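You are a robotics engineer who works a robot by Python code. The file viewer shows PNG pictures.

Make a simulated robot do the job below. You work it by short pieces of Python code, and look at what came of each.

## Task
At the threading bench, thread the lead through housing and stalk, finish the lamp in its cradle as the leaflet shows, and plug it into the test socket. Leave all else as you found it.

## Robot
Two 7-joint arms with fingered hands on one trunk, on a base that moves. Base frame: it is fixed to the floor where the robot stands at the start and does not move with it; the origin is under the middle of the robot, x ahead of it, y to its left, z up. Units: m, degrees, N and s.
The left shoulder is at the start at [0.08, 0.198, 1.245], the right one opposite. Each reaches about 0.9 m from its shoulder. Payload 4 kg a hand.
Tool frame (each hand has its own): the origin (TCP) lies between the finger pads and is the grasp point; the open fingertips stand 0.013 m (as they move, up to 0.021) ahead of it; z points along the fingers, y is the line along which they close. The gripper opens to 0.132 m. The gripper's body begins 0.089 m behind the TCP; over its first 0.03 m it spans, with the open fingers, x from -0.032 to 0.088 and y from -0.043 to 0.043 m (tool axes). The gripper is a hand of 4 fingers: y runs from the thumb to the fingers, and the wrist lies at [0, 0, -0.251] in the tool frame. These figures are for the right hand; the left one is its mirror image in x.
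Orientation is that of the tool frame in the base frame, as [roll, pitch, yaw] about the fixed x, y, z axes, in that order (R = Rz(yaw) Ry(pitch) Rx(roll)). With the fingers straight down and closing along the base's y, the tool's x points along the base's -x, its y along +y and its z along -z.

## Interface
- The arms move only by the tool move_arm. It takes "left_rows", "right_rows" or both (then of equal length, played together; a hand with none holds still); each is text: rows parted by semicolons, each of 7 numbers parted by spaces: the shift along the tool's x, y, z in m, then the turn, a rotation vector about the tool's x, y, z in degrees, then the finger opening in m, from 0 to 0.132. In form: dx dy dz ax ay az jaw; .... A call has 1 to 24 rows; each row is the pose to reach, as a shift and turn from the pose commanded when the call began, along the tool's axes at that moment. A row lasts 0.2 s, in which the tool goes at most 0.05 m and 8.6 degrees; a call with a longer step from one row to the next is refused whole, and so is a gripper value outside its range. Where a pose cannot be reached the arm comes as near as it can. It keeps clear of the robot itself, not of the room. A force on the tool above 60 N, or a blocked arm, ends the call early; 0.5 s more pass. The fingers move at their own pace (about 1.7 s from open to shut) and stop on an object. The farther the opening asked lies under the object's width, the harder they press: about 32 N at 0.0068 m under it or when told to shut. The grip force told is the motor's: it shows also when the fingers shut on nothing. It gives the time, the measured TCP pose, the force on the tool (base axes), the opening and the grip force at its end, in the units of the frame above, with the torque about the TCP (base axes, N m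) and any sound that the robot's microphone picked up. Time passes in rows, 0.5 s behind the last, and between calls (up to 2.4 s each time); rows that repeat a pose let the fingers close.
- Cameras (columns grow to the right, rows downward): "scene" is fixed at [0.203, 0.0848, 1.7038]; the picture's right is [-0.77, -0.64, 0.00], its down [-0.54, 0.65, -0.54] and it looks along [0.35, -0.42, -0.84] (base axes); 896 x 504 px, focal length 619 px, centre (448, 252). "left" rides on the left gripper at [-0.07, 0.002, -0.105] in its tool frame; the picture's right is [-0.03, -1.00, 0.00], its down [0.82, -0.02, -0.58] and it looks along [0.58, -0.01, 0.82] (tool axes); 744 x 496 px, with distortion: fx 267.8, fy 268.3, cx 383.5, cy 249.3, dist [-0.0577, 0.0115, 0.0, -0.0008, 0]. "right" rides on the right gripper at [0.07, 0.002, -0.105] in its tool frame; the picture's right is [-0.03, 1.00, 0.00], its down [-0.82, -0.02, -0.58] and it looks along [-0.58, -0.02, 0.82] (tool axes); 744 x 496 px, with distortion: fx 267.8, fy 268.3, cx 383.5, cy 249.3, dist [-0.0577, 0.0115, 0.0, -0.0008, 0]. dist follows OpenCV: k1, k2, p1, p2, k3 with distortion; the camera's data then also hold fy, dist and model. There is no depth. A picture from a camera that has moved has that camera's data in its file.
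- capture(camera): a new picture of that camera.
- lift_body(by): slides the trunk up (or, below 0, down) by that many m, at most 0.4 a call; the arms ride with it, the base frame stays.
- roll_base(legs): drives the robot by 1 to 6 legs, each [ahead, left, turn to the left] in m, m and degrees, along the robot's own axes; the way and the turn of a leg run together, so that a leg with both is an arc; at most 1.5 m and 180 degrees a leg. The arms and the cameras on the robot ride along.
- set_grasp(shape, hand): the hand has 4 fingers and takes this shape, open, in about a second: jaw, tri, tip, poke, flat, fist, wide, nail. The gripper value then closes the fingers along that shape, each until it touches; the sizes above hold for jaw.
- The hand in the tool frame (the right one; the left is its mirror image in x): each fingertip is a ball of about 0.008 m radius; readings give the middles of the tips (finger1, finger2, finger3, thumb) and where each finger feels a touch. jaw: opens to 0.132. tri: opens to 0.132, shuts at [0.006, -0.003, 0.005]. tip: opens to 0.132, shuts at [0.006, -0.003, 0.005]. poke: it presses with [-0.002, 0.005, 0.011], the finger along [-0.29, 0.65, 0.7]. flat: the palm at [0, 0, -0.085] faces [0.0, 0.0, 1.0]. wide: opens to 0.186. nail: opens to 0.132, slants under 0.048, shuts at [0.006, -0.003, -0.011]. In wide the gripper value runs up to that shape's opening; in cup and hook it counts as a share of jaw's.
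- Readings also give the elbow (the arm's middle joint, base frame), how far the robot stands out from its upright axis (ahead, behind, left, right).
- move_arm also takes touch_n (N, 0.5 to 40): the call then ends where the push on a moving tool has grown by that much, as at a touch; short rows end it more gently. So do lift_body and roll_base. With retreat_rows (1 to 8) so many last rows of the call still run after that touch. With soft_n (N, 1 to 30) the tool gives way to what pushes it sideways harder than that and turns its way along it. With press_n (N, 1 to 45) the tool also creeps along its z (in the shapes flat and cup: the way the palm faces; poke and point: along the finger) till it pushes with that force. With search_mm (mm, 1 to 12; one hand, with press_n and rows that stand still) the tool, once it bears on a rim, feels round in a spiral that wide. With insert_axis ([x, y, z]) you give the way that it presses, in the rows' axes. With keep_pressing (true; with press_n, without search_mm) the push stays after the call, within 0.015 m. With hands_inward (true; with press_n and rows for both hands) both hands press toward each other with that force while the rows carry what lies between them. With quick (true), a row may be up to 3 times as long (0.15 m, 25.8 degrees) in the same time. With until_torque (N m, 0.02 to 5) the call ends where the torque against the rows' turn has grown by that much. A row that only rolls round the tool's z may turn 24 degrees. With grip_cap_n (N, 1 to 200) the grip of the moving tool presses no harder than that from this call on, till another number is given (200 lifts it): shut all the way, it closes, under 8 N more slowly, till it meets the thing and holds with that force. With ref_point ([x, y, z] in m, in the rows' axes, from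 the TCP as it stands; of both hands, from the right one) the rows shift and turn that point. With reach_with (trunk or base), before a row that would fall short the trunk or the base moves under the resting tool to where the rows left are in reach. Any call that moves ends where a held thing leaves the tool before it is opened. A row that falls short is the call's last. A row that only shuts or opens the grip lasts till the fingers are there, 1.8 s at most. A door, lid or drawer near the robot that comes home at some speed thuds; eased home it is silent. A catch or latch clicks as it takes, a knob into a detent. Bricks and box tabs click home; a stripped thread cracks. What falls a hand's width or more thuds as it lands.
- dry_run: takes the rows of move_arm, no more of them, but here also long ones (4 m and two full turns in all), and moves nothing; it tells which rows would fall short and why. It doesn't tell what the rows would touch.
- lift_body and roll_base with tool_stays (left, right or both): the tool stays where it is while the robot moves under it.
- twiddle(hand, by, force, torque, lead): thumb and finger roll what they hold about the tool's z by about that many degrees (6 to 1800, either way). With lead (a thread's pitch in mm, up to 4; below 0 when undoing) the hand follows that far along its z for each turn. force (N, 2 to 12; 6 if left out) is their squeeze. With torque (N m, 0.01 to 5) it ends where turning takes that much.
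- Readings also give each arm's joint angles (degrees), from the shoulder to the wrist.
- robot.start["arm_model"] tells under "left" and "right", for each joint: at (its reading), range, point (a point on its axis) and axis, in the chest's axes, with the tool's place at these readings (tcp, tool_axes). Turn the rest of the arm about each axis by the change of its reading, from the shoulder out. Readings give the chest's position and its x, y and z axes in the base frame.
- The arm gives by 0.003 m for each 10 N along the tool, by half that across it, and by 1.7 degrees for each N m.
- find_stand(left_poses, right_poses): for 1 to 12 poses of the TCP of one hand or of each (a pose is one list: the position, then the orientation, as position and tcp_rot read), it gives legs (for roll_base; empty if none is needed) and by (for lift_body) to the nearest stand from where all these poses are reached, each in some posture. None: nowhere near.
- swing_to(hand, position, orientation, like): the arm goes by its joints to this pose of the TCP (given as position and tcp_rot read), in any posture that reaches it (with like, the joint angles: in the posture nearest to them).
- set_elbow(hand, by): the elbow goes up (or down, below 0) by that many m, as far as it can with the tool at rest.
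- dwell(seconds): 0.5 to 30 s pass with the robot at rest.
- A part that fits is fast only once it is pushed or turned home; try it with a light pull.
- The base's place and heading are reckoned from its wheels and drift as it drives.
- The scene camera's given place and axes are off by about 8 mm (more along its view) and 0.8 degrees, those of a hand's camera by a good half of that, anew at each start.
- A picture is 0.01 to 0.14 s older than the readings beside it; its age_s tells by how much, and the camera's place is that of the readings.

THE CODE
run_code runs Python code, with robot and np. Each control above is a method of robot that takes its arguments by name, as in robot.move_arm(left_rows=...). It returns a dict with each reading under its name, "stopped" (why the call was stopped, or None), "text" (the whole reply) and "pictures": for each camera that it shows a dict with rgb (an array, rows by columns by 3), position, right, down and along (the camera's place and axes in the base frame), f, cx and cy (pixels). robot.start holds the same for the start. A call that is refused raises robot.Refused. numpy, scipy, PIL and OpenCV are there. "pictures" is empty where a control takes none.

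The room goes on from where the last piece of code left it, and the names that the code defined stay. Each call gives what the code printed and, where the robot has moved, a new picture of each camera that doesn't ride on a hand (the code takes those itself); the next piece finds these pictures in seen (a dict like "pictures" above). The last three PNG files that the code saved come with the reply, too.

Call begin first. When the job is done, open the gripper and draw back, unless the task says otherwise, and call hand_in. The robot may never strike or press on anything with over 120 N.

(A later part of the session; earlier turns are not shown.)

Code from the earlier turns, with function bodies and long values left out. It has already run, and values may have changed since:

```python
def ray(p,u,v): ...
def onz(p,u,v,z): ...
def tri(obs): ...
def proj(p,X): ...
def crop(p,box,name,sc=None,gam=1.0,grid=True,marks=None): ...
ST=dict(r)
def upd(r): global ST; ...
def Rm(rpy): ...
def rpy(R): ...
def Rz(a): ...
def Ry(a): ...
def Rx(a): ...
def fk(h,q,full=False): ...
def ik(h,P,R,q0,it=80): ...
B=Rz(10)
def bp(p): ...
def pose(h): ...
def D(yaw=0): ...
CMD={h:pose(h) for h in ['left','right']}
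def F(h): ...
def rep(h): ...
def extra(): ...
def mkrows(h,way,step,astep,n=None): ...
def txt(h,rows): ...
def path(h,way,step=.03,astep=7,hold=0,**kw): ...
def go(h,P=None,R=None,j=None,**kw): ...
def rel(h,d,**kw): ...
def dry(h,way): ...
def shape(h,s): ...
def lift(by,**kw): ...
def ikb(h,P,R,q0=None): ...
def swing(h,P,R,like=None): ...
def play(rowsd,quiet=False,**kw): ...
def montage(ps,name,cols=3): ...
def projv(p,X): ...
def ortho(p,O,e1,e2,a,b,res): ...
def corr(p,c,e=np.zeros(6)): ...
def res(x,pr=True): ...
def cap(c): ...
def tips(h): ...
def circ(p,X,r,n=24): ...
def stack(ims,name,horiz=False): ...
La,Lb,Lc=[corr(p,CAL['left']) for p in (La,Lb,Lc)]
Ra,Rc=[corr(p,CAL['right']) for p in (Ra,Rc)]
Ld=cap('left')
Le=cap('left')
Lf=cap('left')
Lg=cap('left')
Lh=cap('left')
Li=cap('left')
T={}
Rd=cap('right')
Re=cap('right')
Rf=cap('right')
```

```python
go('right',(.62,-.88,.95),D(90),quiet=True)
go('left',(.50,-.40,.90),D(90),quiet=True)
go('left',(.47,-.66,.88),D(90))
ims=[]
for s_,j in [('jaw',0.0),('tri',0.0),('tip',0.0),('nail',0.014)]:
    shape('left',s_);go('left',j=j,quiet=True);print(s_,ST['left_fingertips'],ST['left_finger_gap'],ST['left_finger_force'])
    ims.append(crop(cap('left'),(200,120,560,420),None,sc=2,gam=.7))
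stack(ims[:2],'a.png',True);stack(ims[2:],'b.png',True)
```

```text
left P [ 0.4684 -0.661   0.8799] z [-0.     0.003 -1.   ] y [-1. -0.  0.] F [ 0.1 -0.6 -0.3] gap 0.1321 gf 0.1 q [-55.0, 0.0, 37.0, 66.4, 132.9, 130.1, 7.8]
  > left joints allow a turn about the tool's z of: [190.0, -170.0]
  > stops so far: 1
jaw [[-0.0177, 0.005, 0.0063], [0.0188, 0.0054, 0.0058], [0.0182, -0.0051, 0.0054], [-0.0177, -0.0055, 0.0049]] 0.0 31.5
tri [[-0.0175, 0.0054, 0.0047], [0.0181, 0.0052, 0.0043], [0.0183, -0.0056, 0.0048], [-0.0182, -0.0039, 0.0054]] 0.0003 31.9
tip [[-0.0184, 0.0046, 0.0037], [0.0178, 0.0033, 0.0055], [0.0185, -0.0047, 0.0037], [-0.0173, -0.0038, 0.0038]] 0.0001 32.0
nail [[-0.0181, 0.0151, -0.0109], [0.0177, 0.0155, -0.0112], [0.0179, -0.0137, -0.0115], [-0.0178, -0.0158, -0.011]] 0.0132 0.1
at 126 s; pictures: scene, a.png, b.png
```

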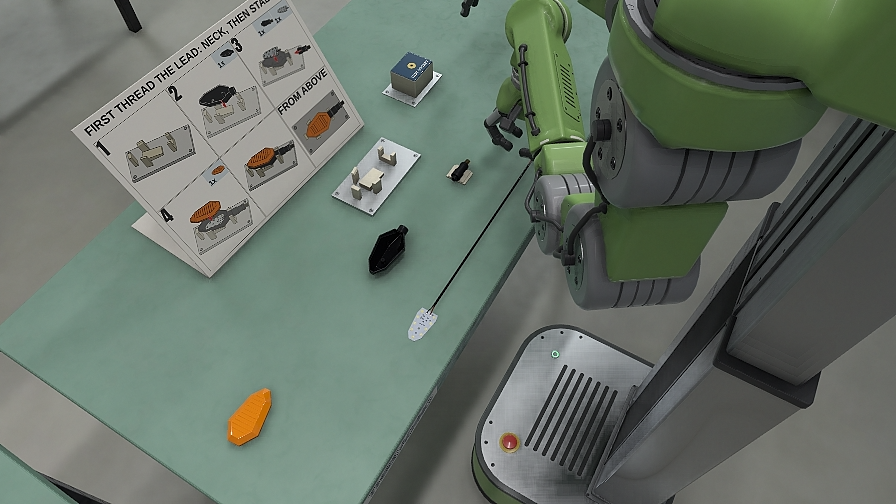

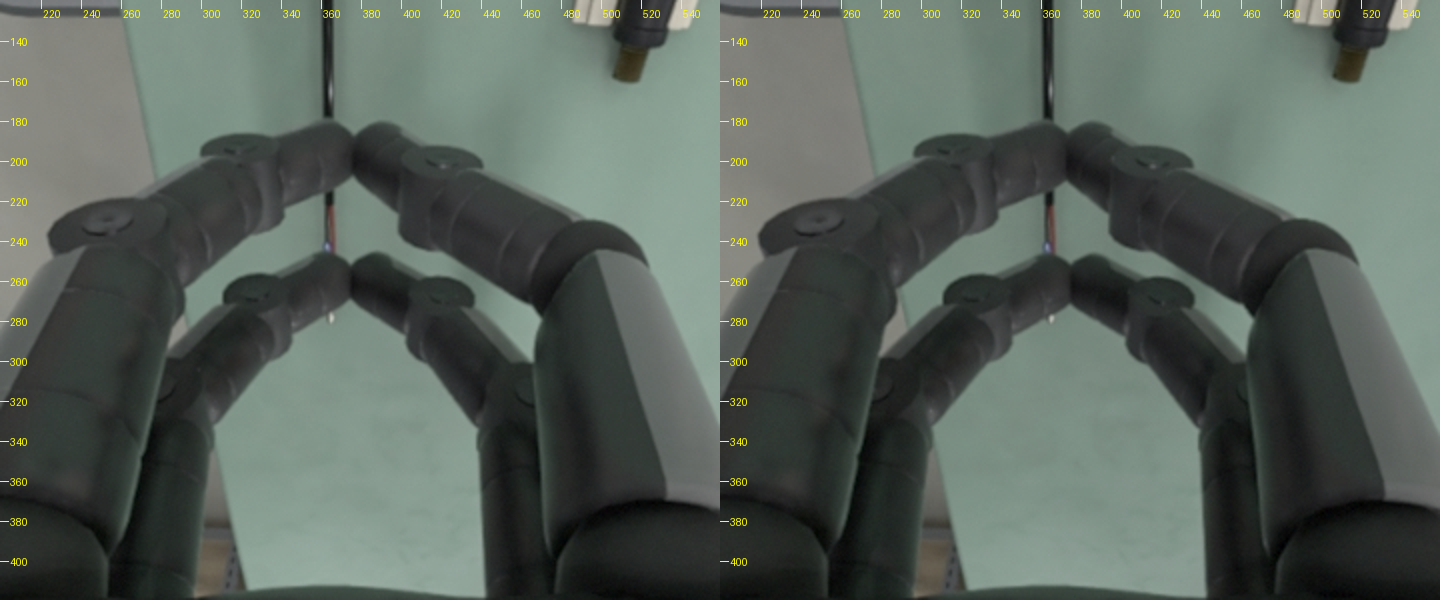

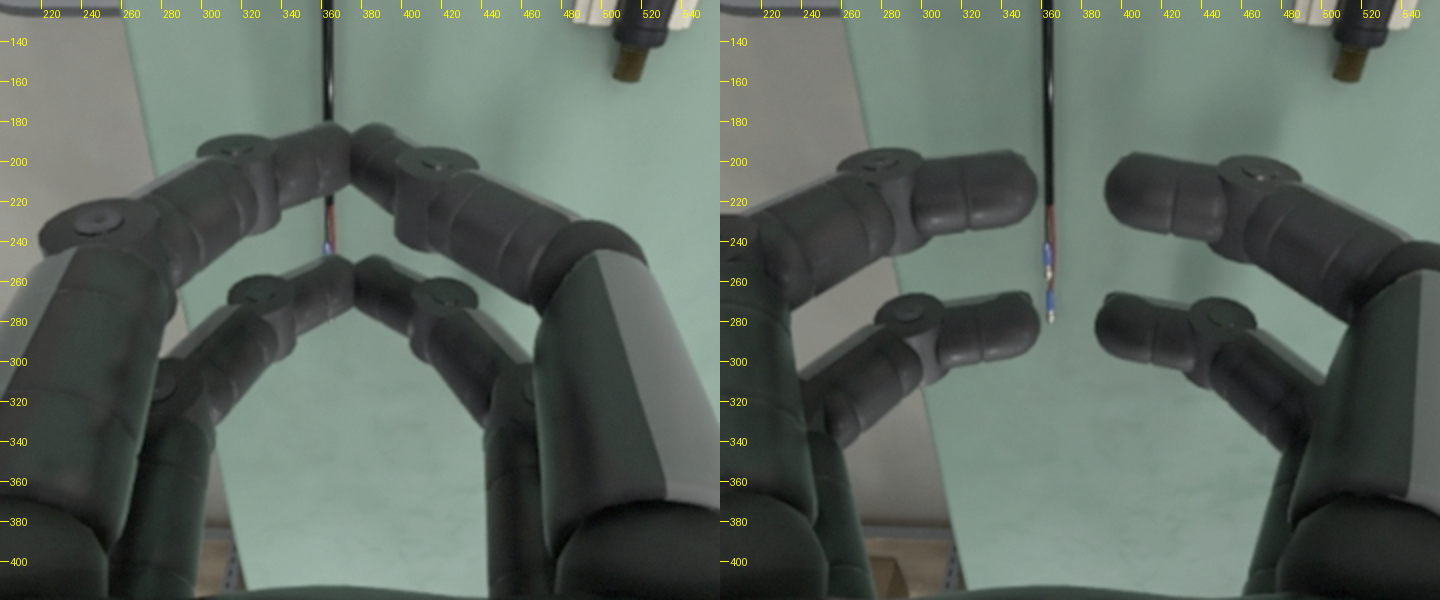

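```python
shape('left','jaw')
go('left',(.460,-.655,.835),D(90),j=.02,hold=2)
p=cap('left')
print(ST['left_fingertips'])
im1=crop(p,(290,100,460,400),None,sc=3,gam=.7,marks=[(.460,v,.802) for v in (-.6,-.637,-.673,-.72,-.758)])
go('left',(.460,-.655,.800),step=.003,touch_n=2.0)
p=cap('left')
im2=crop(p,(290,100,460,400),None,sc=3,gam=.7,marks=[(.460,v,.802) for v in (-.6,-.637,-.673,-.72,-.758)])
stack([im1,im2],'a.png',True);print(ST['text'])
```

```text
left P [ 0.4595 -0.6575  0.8349] z [-0.     0.002 -1.   ] y [-1. -0.  0.] F [-0.4  0.5 -0.8] gap 0.0632 gf 0.0 q [-55.7, 0.4, 30.5, 66.5, 138.8, 120.5, 14.5]
  > left joints allow a turn about the tool's z of: [190.0, -160.0]
  > stops so far: 1
[[-0.0191, 0.0357, 0.0061], [0.0176, 0.0325, 0.0054], [0.0183, -0.0329, 0.0055], [-0.0177, -0.0443, 0.0064]]
STOPPED stopped in row 9 (left hand): the force on the tool changed by as much as was asked; the commanded pose now lies on the row's line, as far along as the tool got
left P [ 0.459  -0.6575  0.8161] z [-0.     0.002 -1.   ] y [-1. -0.  0.] F [-0.2  0.  -0.5] gap 0.02 gf 0.0 q [-55.6, 1.7, 27.6, 65.2, 141.4, 115.9, 16.9]
  > left joints allow a turn about the tool's z of: [190.0, -150.0]
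  > stops so far: 1
  > stopped in row 9 (left hand): the force on the tool changed by as much as was asked; the commanded pose now lies on the row's line, as far along as the tool got
clock: 131.2
left_position: [0.5662, -0.5678, 0.8161]
left_tcp_rot: [180.0, 0.1, -80.0]
left_wrist_force: [-0.2, 0.0, -0.5]
left_torque: [-0.01, 0.05, -0.02]
left_finger_gap: 0.02
left_finger_force: 0.0
left_shape: jaw
left_fingertips: [[-0.0177, 0.0173, 0.0052], [0.0185, 0.0188, 0.0048], [0.0179, -0.0181, 0.0047], [-0.018, -0.0179, 0.0049]]
left_joint angles: [-55.6, 1.7, 27.6, 65.2, 141.4, 115.9, 16.9]
left_elbow: [0.3502, -0.3473, 1.0764]
right_position: [0.7636, -0.7585, 0.9482]
right_tcp_rot: [-179.9, -0.1, -79.9]
right_wrist_force: [0.1, 1.0, 0.3]
right_torque: [0.03, 0.0, -0.01]
right_finger_gap: 0.1319
right_finger_force: 0.2
right_shape: jaw
right_fingertips: [[0.0183, 0.0731, 0.0044], [-0.018, 0.0733, 0.0055], [-0.0173, -0.0745, 0.0053], [0.0177, -0.0741, 0.005]]
right_joint angles: [24.1, -9.2, 65.8, 50.1, 129.4, 135.2, -74.6]
right_elbow: [0.4648, -0.6825, 1.1491]
left joints allow a turn about the tool's z of: [190.0, -150.0]
trunk travel left (down, up): [-0.786, 0.054]
robot x, y, heading: [0.2262, -0.4704, 9.9]
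stands out: [0.564, 0.275, 0.29, 0.472]
chest position: [0.2264, -0.4722, 1.3765]
chest axes: [[0.9847, 0.1743, -0.0019], [-0.1743, 0.9847, 0.0015], [0.0021, -0.0012, 1.0]]
stops so far: 1
stopped in row 9 (left hand): the force on the tool changed by as much as was asked; the commanded pose now lies on the row's line, as far along as the tool got
at 131 s; pictures: scene, a.png
```

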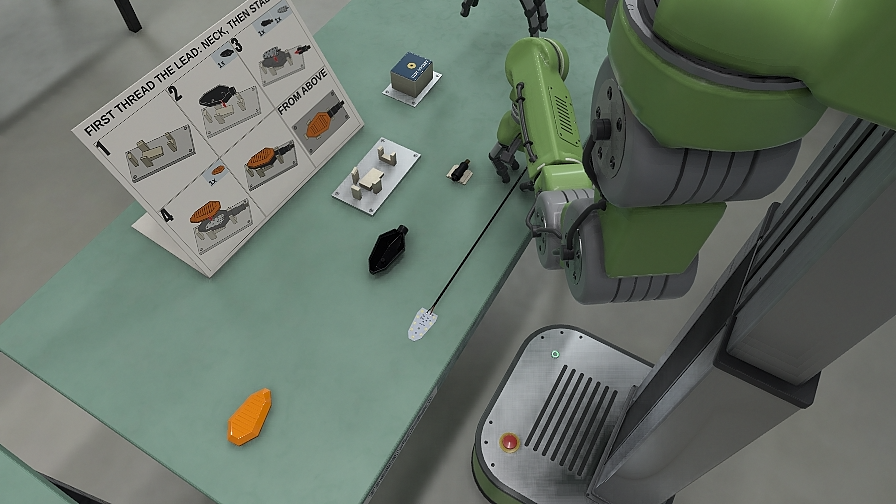

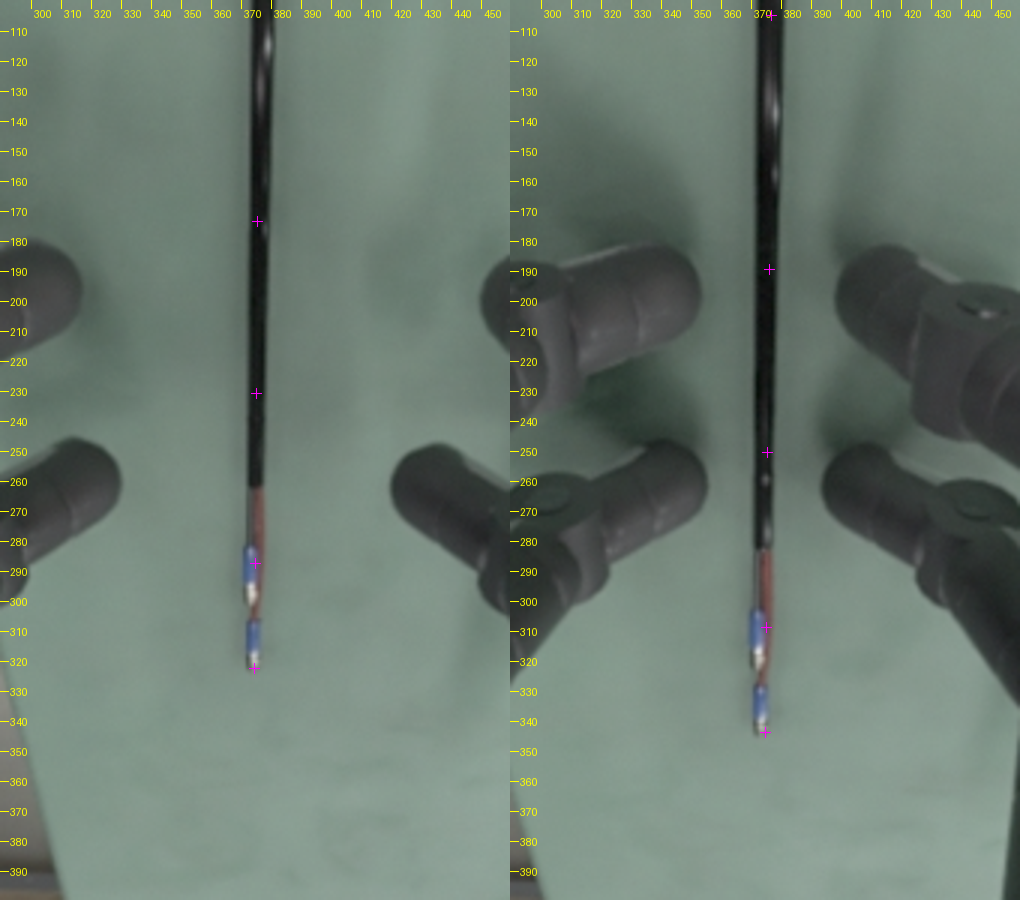

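```python
def extra():
    known=('clock','left_','right_','trunk tr','robot x','stands','chest','left joints','right joints','stops so far')
    for l in ST['text'].split('\n'):
        if not l.startswith(known) or 'touch' in l: print('  >',l)
def dwell(s=.5):
    upd(robot.dwell(seconds=s))
def rep(h):
    P,R=pose(h)
    print(h,'P',P,'z',R[:,2].round(3),'y',R[:,1].round(3),'F',F(h).round(1),'T',(B.T@np.array(ST[h+'_torque'])).round(2),'gap',ST[h+'_finger_gap'],'gf',ST[h+'_finger_force'],'q',[round(x) for x in ST[h+'_joint angles']])
go('left',CMD['left'][0]-[0,0,.012],step=.0015,touch_n=3.0)
dwell(1);rep('left');extra()
```

```text
STOPPED stopped in row 2 (left hand): the force on the tool changed by as much as was asked; the commanded pose now lies on the row's line, as far along as the tool got
left P [ 0.4604 -0.6557  0.8142] z [-0.     0.002 -1.   ] y [-1. -0.  0.] F [0.6 0.4 0.8] T [-0.03 -0.    0.01] gap 0.02 gf 0.1 q [-56, 2, 28, 65, 141, 116, 17]
  > stopped in row 2 (left hand): the force on the tool changed by as much as was asked; the commanded pose now lies on the row's line, as far along as the tool got
left P [ 0.4599 -0.6561  0.814 ] z [ 0.002  0.002 -1.   ] y [-1.     0.    -0.002] F [0.6 0.6 2.5] T [-0.   -0.07  0.01] gap 0.0201 gf 0.1 q [-56, 2, 28, 65, 141, 116, 17]
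  > left_touch: [-, -, [0.0187, -0.0166, 0.0147], -]
at 133 s; pictures: scene
```

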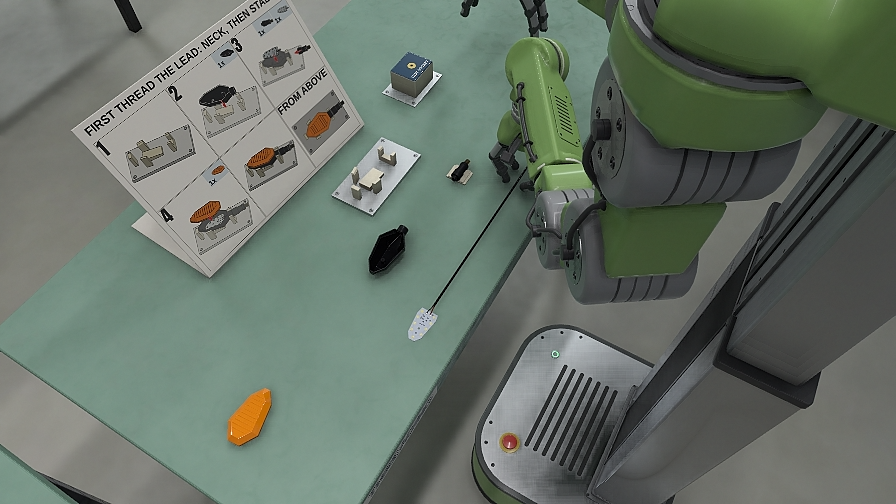

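```python
go('left',j=0.02,hold=3,press_n=4)
go('left',j=0.0,hold=3,press_n=4)
print(ST['left_fingertips'])
im1=crop(cap('left'),(290,100,460,400),None,sc=3,gam=.7)
rel('left',(0,0,.02),step=.005,hold=2)
print(ST['left_fingertips'])
im2=crop(cap('left'),(290,100,460,400),None,sc=3,gam=.7)
stack([im1,im2],'a.png',True)
```

```text
left P [ 0.46   -0.6562  0.8138] z [-0. -0. -1.] y [-1. -0.  0.] F [-0.7  1.1  4.4] T [-0.02  0.02 -0.01] gap 0.0202 gf 0.0 q [-56, 2, 27, 65, 142, 116, 17]
  > left_touch: [[-0.0173, 0.0171, 0.0146], [0.0189, 0.0175, 0.0133], [0.0192, -0.0172, 0.0143], [-0.0185, -0.0203, 0.0144]]
left P [ 0.4593 -0.658   0.817 ] z [-0.002  0.002 -1.   ] y [-1.    -0.002  0.002] F [-2.2 -0.2  5.3] T [0.1  0.02 0.  ] gap 0.0 gf 0.1 q [-56, 2, 28, 65, 141, 116, 17]
  > left_touch: [[-0.0184, 0.0048, 0.015], -, -, -]
[[-0.0176, 0.0072, 0.0062], [0.0176, 0.0091, 0.0057], [0.0174, -0.0046, 0.006], [-0.0179, -0.0045, 0.0074]]
left P [ 0.4592 -0.6561  0.8344] z [-0.     0.002 -1.   ] y [-1. -0.  0.] F [-0.6  0.2 -0.1] T [-0.01  0.02  0.03] gap 0.0 gf 17.5 q [-56, 0, 30, 66, 139, 120, 14]
[[-0.0176, 0.0046, 0.0058], [0.0185, 0.0049, 0.0046], [0.0185, -0.0046, 0.0057], [-0.0175, -0.004, 0.0053]]
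at 137 s; pictures: scene, a.png
```

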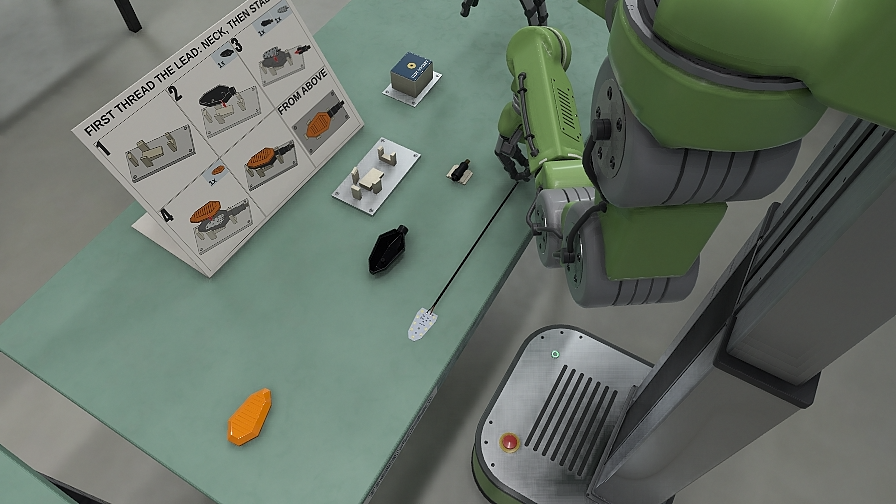

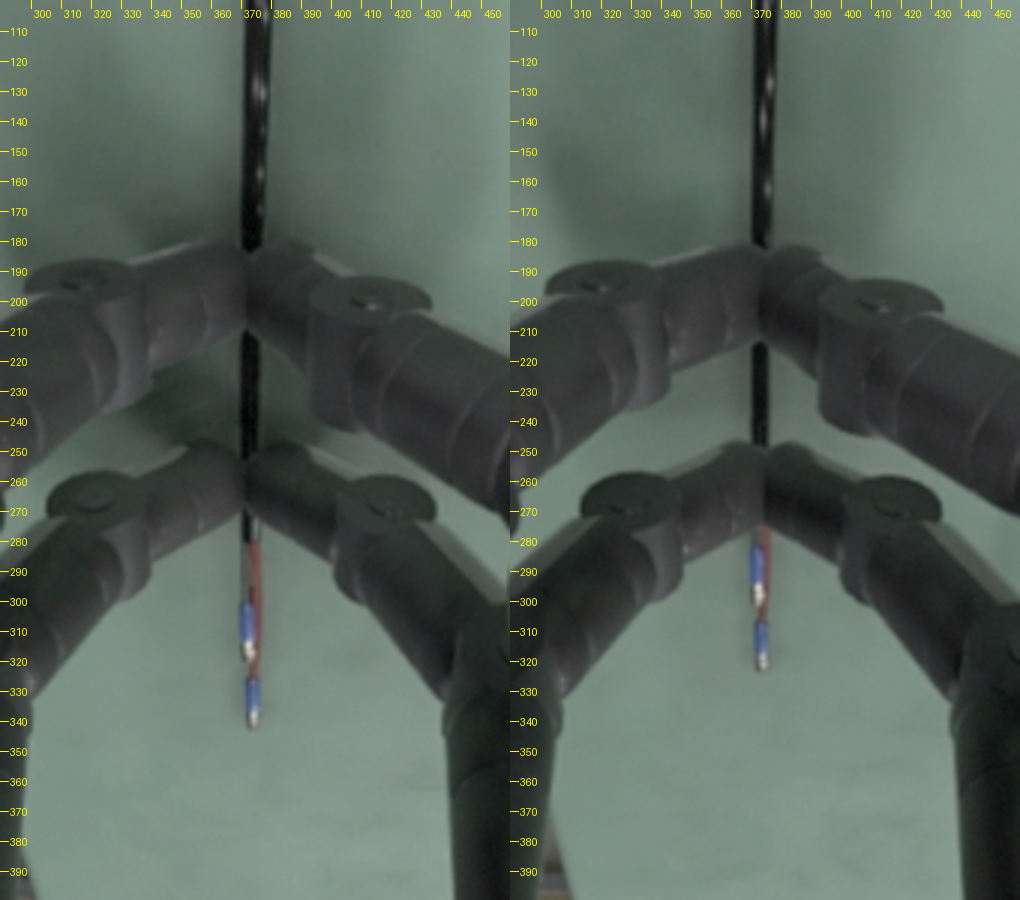

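```python
go('left',(.460,-.655,.85),D(90),j=.03,hold=2,quiet=True)
shape('left','nail')
go('left',j=.014,quiet=True);dwell()
go('left',(.460,-.655,.808),step=.01,hold=1)
go('left',j=.014,hold=8,press_n=3)
print(ST['left_fingertips'])
im0=crop(cap('left'),(290,100,460,400),None,sc=3,gam=.7)
go('left',j=0.0,hold=3,press_n=3,grip_cap_n=5)
print(ST['left_fingertips'])
im1=crop(cap('left'),(290,100,460,400),None,sc=3,gam=.7)
rel('left',(0,0,.02),step=.005,hold=2)
print(ST['left_fingertips'])
im2=crop(cap('left'),(290,100,460,400),None,sc=3,gam=.7)
stack([im0,im1,im2],'a.png',True)
```

```text
left P [ 0.4608 -0.6532  0.8047] z [-0.     0.003 -1.   ] y [-1. -0.  0.] F [-0.5 -0.   0.4] T [-0.02  0.03  0.01] gap 0.0126 gf 0.0 q [-55, 2, 26, 65, 142, 114, 18]
left P [ 0.4606 -0.6541  0.7967] z [ 0.002  0.    -1.   ] y [-1.    -0.    -0.002] F [-0.7  0.5  3.5] T [-0.02 -0.02 -0.01] gap 0.0138 gf 0.0 q [-55, 3, 25, 64, 144, 112, 19]
  > left_touch: [[-0.0185, 0.0153, -0.003], [0.0182, 0.015, -0.0029], [0.0174, -0.0144, -0.0028], [-0.0187, -0.0154, -0.0031]]
[[-0.0185, 0.0154, -0.0109], [0.0177, 0.0153, -0.0106], [0.0182, -0.0148, -0.0107], [-0.0181, -0.0145, -0.0105]]
left P [ 0.4605 -0.6539  0.7976] z [ 0.002  0.    -1.   ] y [-1.    -0.    -0.002] F [-0.7  1.3  6.6] T [-0.08 -0.04  0.  ] gap 0.0 gf 5.1 q [-55, 3, 25, 64, 144, 112, 19]
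  > left_touch: [[-0.0179, 0.0066, -0.0016], [0.0176, 0.0066, -0.0018], [0.0185, -0.007, -0.0019], [-0.0192, -0.0055, -0.0018]]
[[-0.0184, 0.0075, -0.0089], [0.0176, 0.0068, -0.0088], [0.0178, -0.0069, -0.0093], [-0.0186, -0.0078, -0.0099]]
left P [ 0.4608 -0.6532  0.8146] z [-0.     0.002 -1.   ] y [-1. -0.  0.] F [ 0.6 -0.5 -0.6] T [ 0.01  0.04 -0.01] gap 0.0 gf 5.3 q [-55, 1, 28, 66, 141, 116, 16]
[[-0.018, 0.0069, -0.0097], [0.0176, 0.0068, -0.0088], [0.0178, -0.0069, -0.0093], [-0.0186, -0.0078, -0.0099]]
at 151 s; pictures: scene, a.png
```

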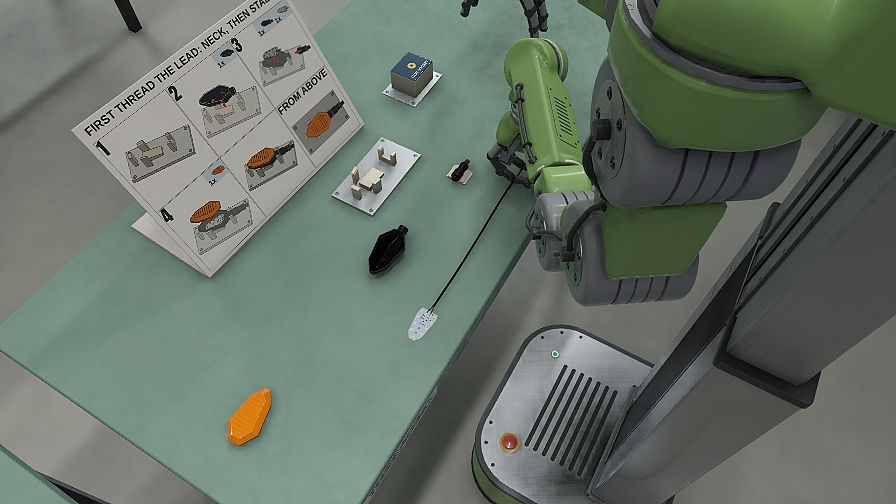

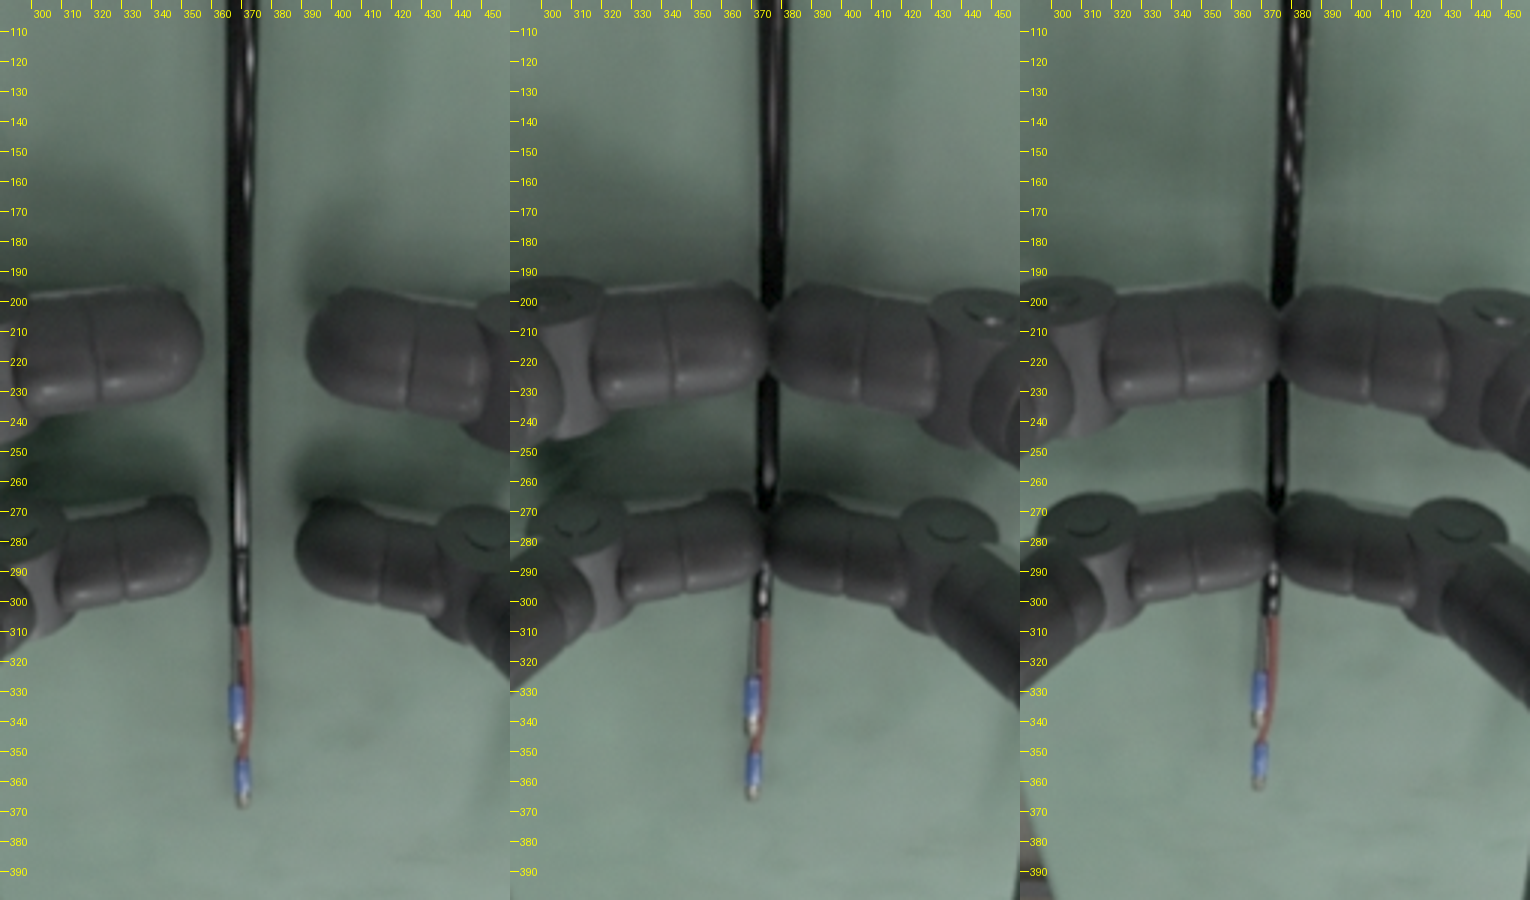

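```python
go('left',(.47,-.64,.85),step=.008,hold=2)
go('right',(.62,-.84,.92),D(135),quiet=True)
go('right',(.60,-.80,.86),D(150),hold=2)
dwell()
Lj=cap('left');Rj=cap('right')
crop(Lj,(290,0,460,400),'a.png',sc=3,gam=.7);crop(Rj,(0,0,744,496),'b.png',sc=2)
```

```text
left P [ 0.4694 -0.6395  0.8472] z [-0.     0.002 -1.   ] y [-1. -0.  0.] F [-0.2 -0.6  0.3] T [ 0.01 -0.01  0.03] gap 0.0 gf 5.1 q [-53, -2, 33, 69, 137, 124, 10]
right P [ 0.5989 -0.7995  0.8576] z [ 0.001 -0.005 -1.   ] y [-0.5   -0.866  0.003] F [-0.9  0.1  0.5] T [-0.01  0.03 -0.04] gap 0.1319 gf 0.0 q [14, -20, 63, 52, 141, 116, -113]
at 155 s; pictures: scene, a.png, b.png
```

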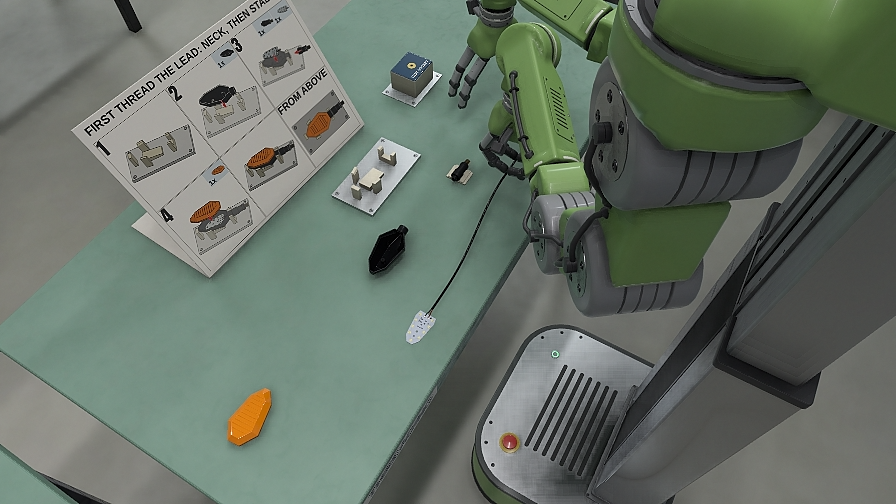

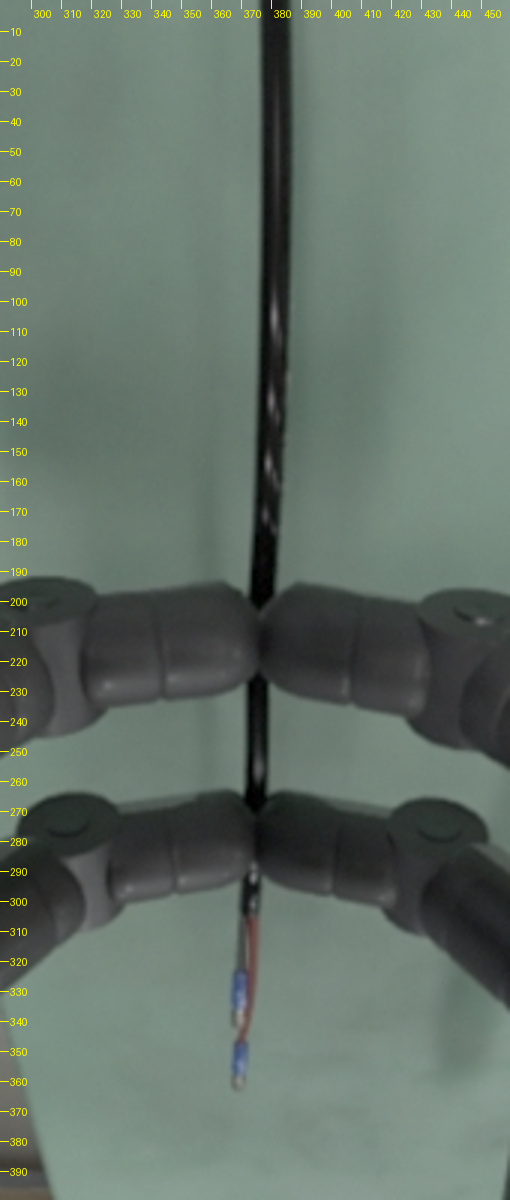

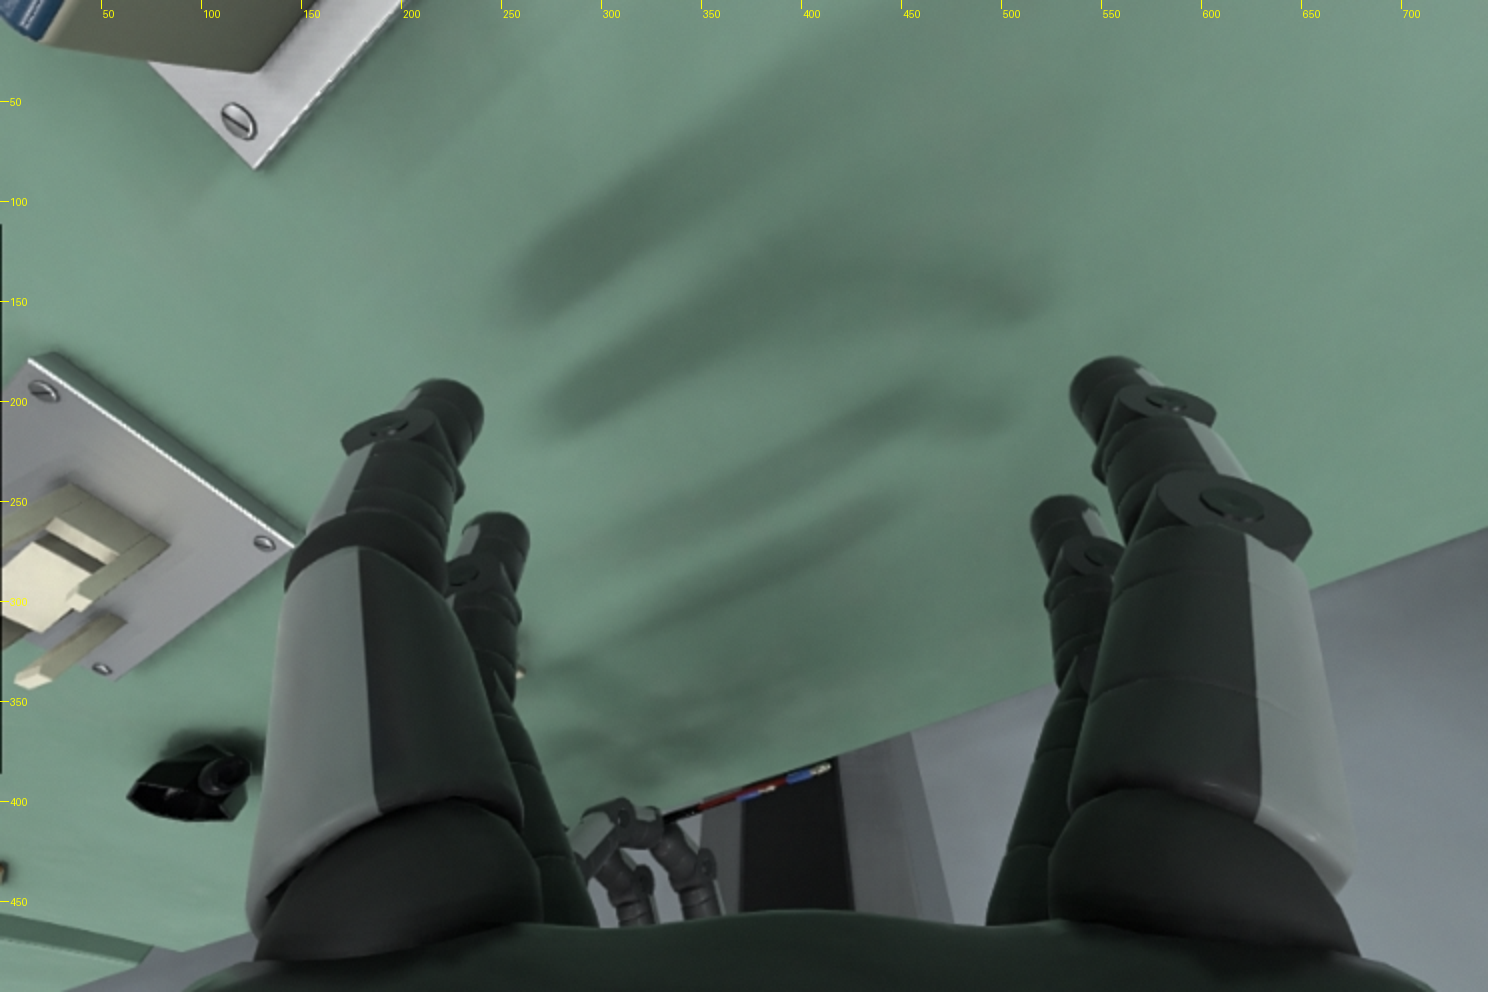

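```python
def intool(h,X,tcp=None):
    P,R=pose(h) if tcp is None else tcp
    return R.T@(np.array(X)-P)
for nm,a,b in [('tip',(368.8,362),(415,383)),('sheath',(373,304),(349,403))]:
    X,e=tri([(Lj,*a),(Rj,*b)]);print(nm,X,e,intool('left',X))
crop(Rj,(290,360,430,430),'a.png',sc=8,gam=.7)
S=cap('scene');crop(S,(380,150,540,360),'b.png',sc=5)
```

```text
tip [ 0.4668 -0.7434  0.849 ] [0.0001, 0.0001] [ 0.1038  0.0025 -0.002 ]
sheath [ 0.4705 -0.6813  0.8516] [0.0008, 0.0008] [ 0.0416 -0.0012 -0.0045]
at 155 s; pictures: a.png, b.png
```

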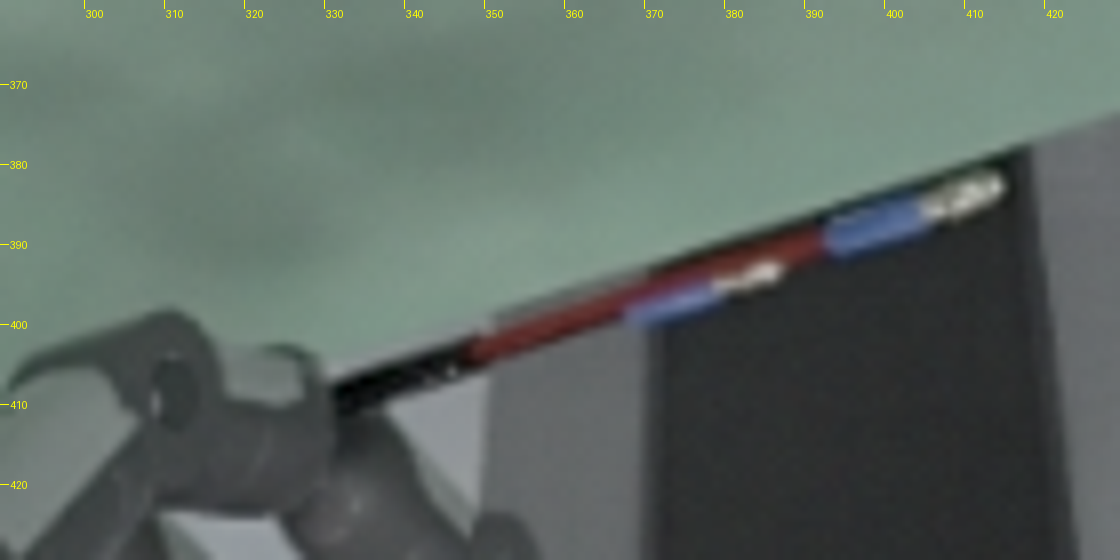

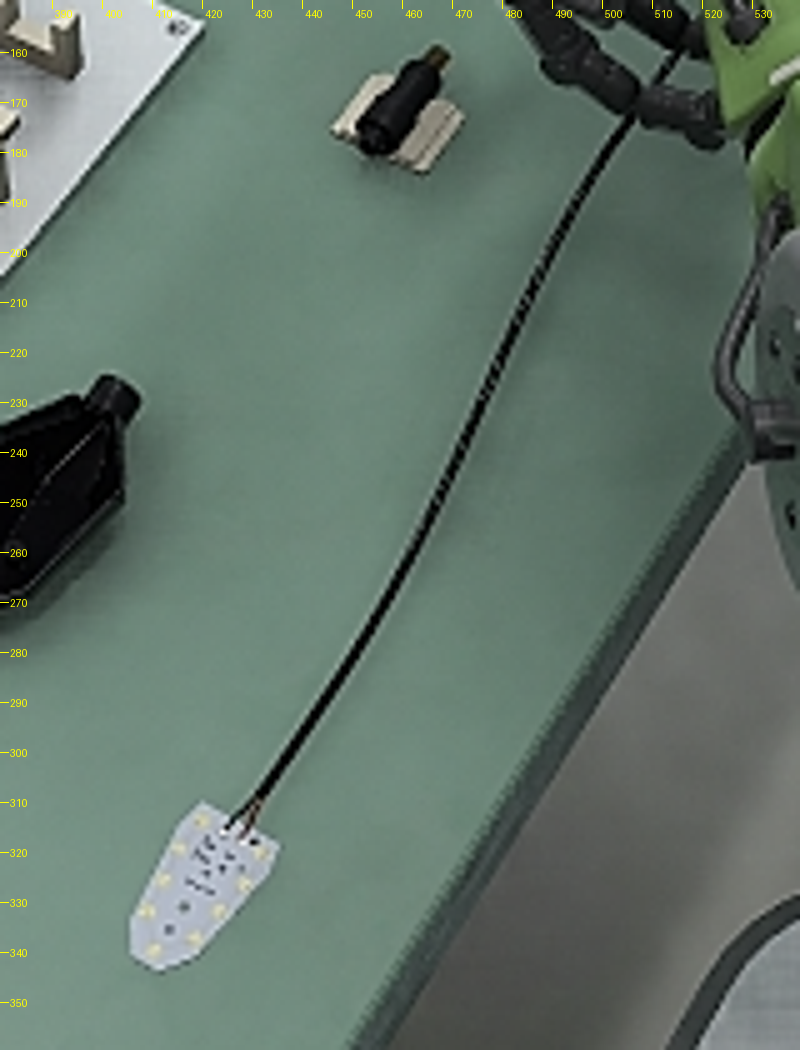

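```python
go('right',(.62,-.84,.95),D(90),quiet=True)
go('left',(.47,-.655,.812),step=.008,quiet=True)
go('left',(.47,-.655,.800),step=.003,hold=1,quiet=True)
go('left',j=.016,quiet=True)
go('left',(.47,-.655,.85),step=.01,quiet=True)
go('left',(.47,-.40,.84),hold=2)
p=cap('left');crop(p,(250,0,500,400),'a.png',sc=3)
def darkcol(p,row,c0,c1,thr=None):
    g=p['rgb'][row-1:row+2,c0:c1].astype(float).mean((0,2));w=np.clip(np.median(g)-g-15,0,None)
    return c0+(w*np.arange(len(g))).sum()/w.sum()
for row in [120,150,175,245,320]: print(row,onz(p,darkcol(p,row,345,400),row,.8018))
```

```text
left P [ 0.4703 -0.3997  0.8379] z [ 0.    -0.005 -1.   ] y [-1.    -0.002  0.   ] F [ 0.5 -0.6  0.4] T [ 0.03 -0.01  0.01] gap 0.0158 gf 0.1 q [-21, -34, 41, 93, 137, 123, -22]
120 [ 0.4616 -0.3547  0.8018]
150 [ 0.4621 -0.3695  0.8018]
175 [ 0.4624 -0.3832  0.8018]
245 [ 0.4645 -0.4305  0.8018]
320 [ 0.4686 -0.505   0.8018]
at 166 s; pictures: scene, a.png
```

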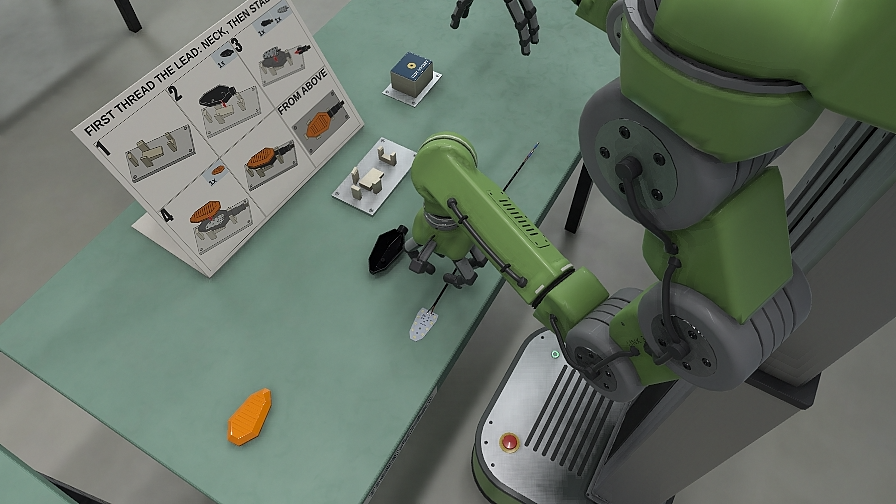

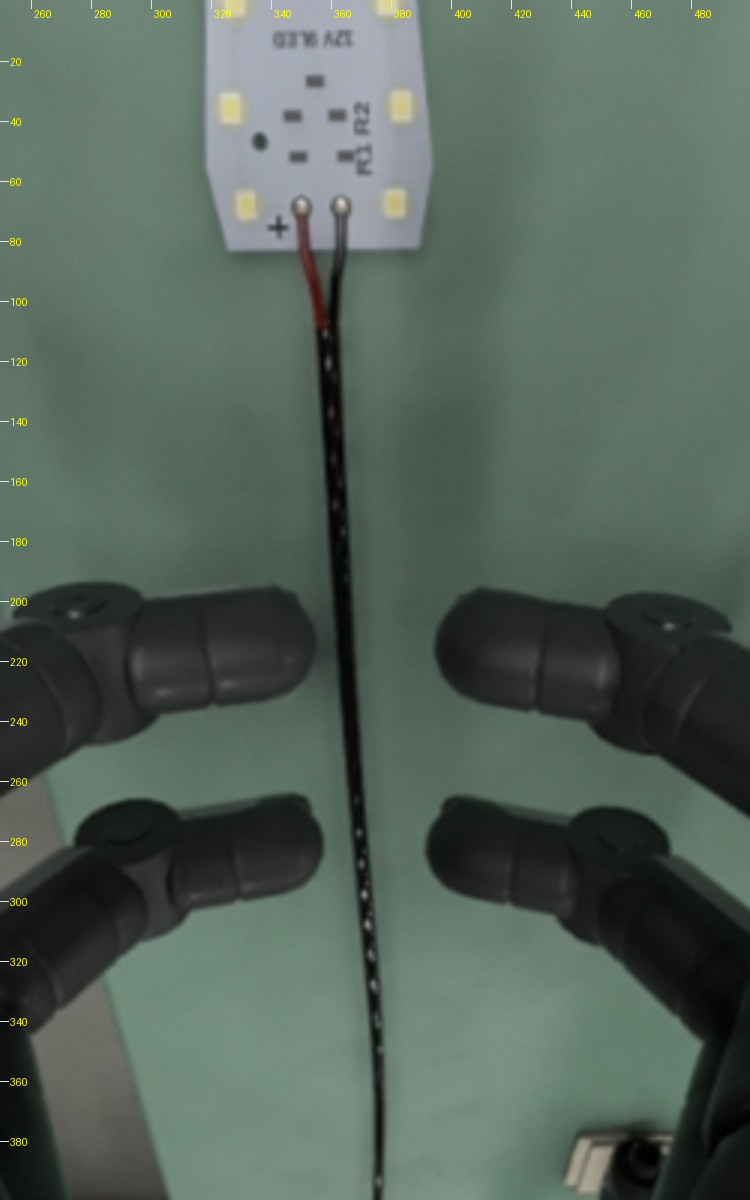

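```python
def nailpick(h,P,R,gap=.014,cap_n=5):
    go(h,(P[0],P[1],.825),R,j=gap,step=.015,quiet=True)
    go(h,(P[0],P[1],.803),R,step=.006,hold=1,quiet=True)
    go(h,j=gap,hold=7,press_n=3,quiet=True)
    go(h,j=0.0,hold=3,press_n=3,grip_cap_n=cap_n)
nailpick('left',(.4645,-.425),D(92))
rel('left',(0,0,.012),step=.004,quiet=True)
go('left',(.50,-.25,.812),D(88),step=.012,hold=1)
dry('left',[((.515,-.10,.812),D(85),None)])
p=cap('left');crop(p,(0,0,744,496),'a.png',sc=2)
```

```text
left P [ 0.4651 -0.4249  0.7979] z [ 0.    -0.002 -1.   ] y [-1.    -0.031  0.   ] F [-1.   0.2  6.7] T [-0.03 -0.01  0.01] gap 0.0 gf 5.7 q [-26, -29, 34, 89, 142, 115, -10]
  > left_touch: [[-0.0179, 0.0064, -0.0023], [0.0171, 0.0071, -0.0022], [0.0182, -0.0065, -0.0015], [-0.0196, -0.005, -0.0016]]
left P [ 0.4997 -0.2501  0.8105] z [ 0.004  0.007 -1.   ] y [-1.     0.028 -0.003] F [ 0.  -0.3 -0.3] T [ 0.    0.   -0.03] gap 0.0 gf 5.0 q [11, -30, 39, 86, 141, 116, -51]
every row is in reach
left fingertips at the last pose, as now bent (base frame): [[0.515, 0.008, 0.82], [0.519, -0.028, 0.82], [0.532, -0.026, 0.819], [0.529, 0.01, 0.82]]
at 176 s; pictures: scene, a.png
```

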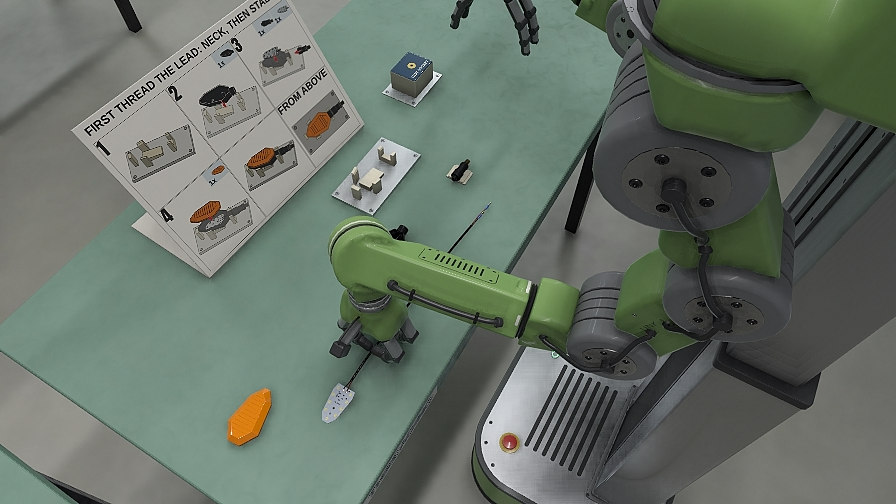

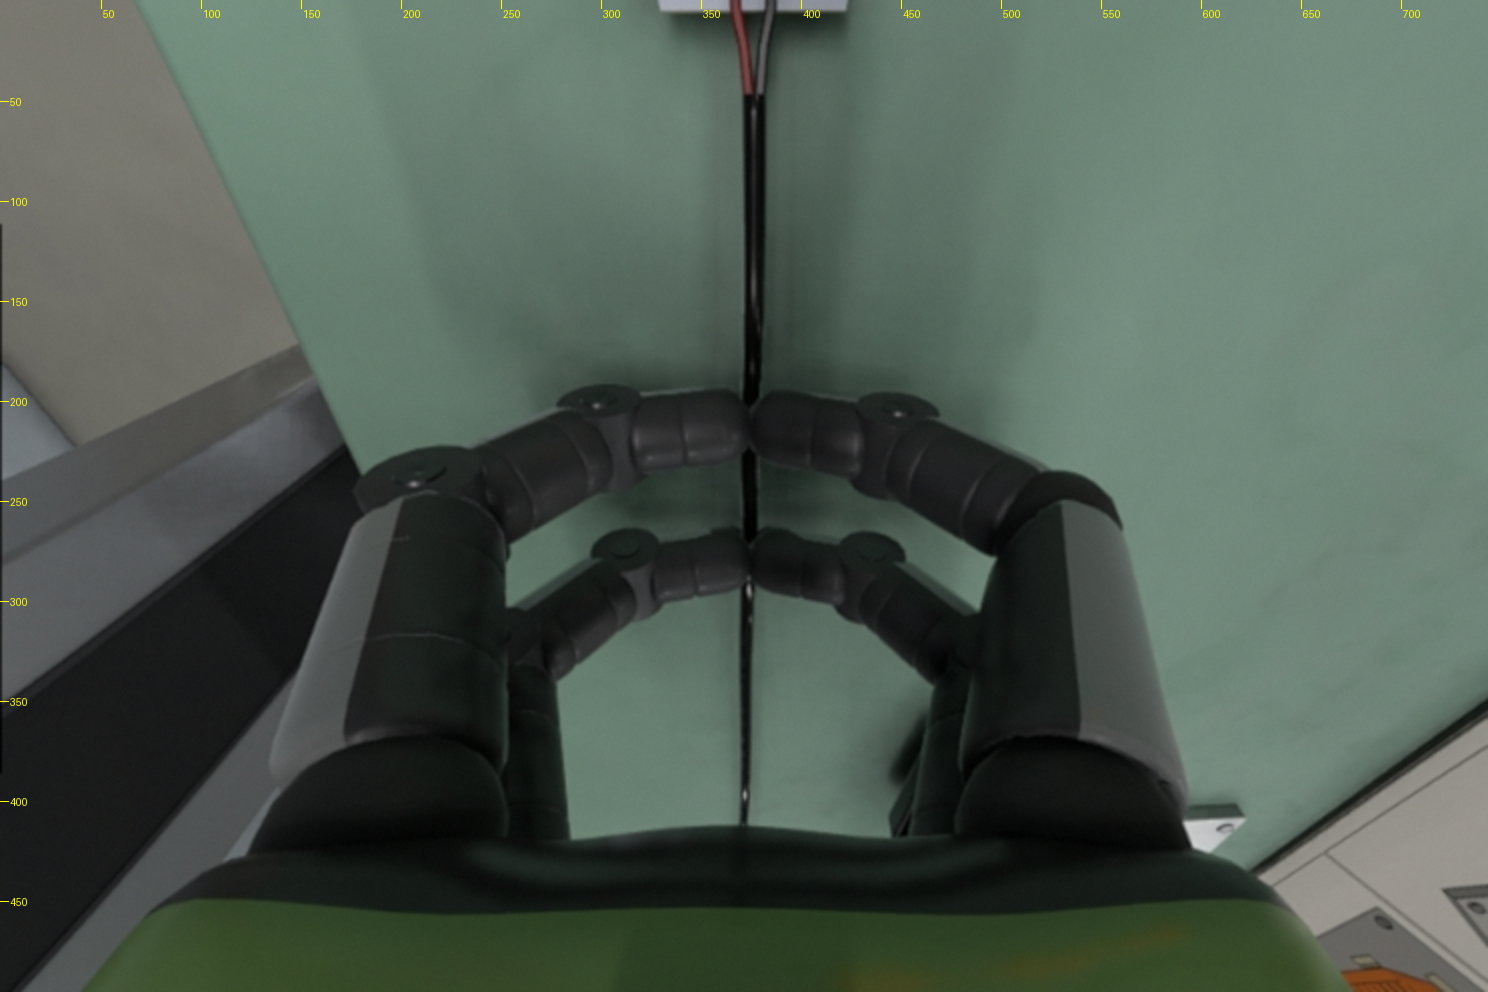

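```python
go('left',(.502,-.105,.812),D(90),step=.012,hold=1)
go('left',(.502,-.105,.800),step=.003,hold=1,quiet=True)
go('left',j=.016,quiet=True)
go('left',(.505,-.105,.85),step=.012,quiet=True)
go('left',(.58,-.09,.88),D(90),hold=2)
Lk=cap('left');im1=crop(Lk,(0,0,744,300),None,sc=2)
go('left',(.51,-.335,.85),D(90),hold=2)
p=cap('left');im2=crop(p,(200,100,600,420),None,sc=2)
stack([im1,im2],'a.png')
```

```text
left P [ 0.5017 -0.1052  0.8096] z [-0.005  0.    -1.   ] y [-1.     0.002  0.005] F [ 0.9 -0.1  0.6] T [-0.04 -0.01  0.02] gap 0.0 gf 4.6 q [35, -19, 40, 74, 141, 116, -74]
left P [ 0.579  -0.0902  0.8787] z [-0.007  0.002 -1.   ] y [-1.    -0.     0.007] F [-0.2  0.1  0.4] T [-0.02  0.03 -0.01] gap 0.0161 gf 0.0 q [31, -6, 45, 64, 134, 129, -77]
left P [ 0.5094 -0.3346  0.8462] z [ 0.002  0.003 -1.   ] y [-1.     0.    -0.002] F [-0.6  0.3  0.2] T [0.   0.   0.01] gap 0.0161 gf 0.0 q [-6, -30, 41, 90, 135, 127, -39]
at 187 s; pictures: scene, a.png
```

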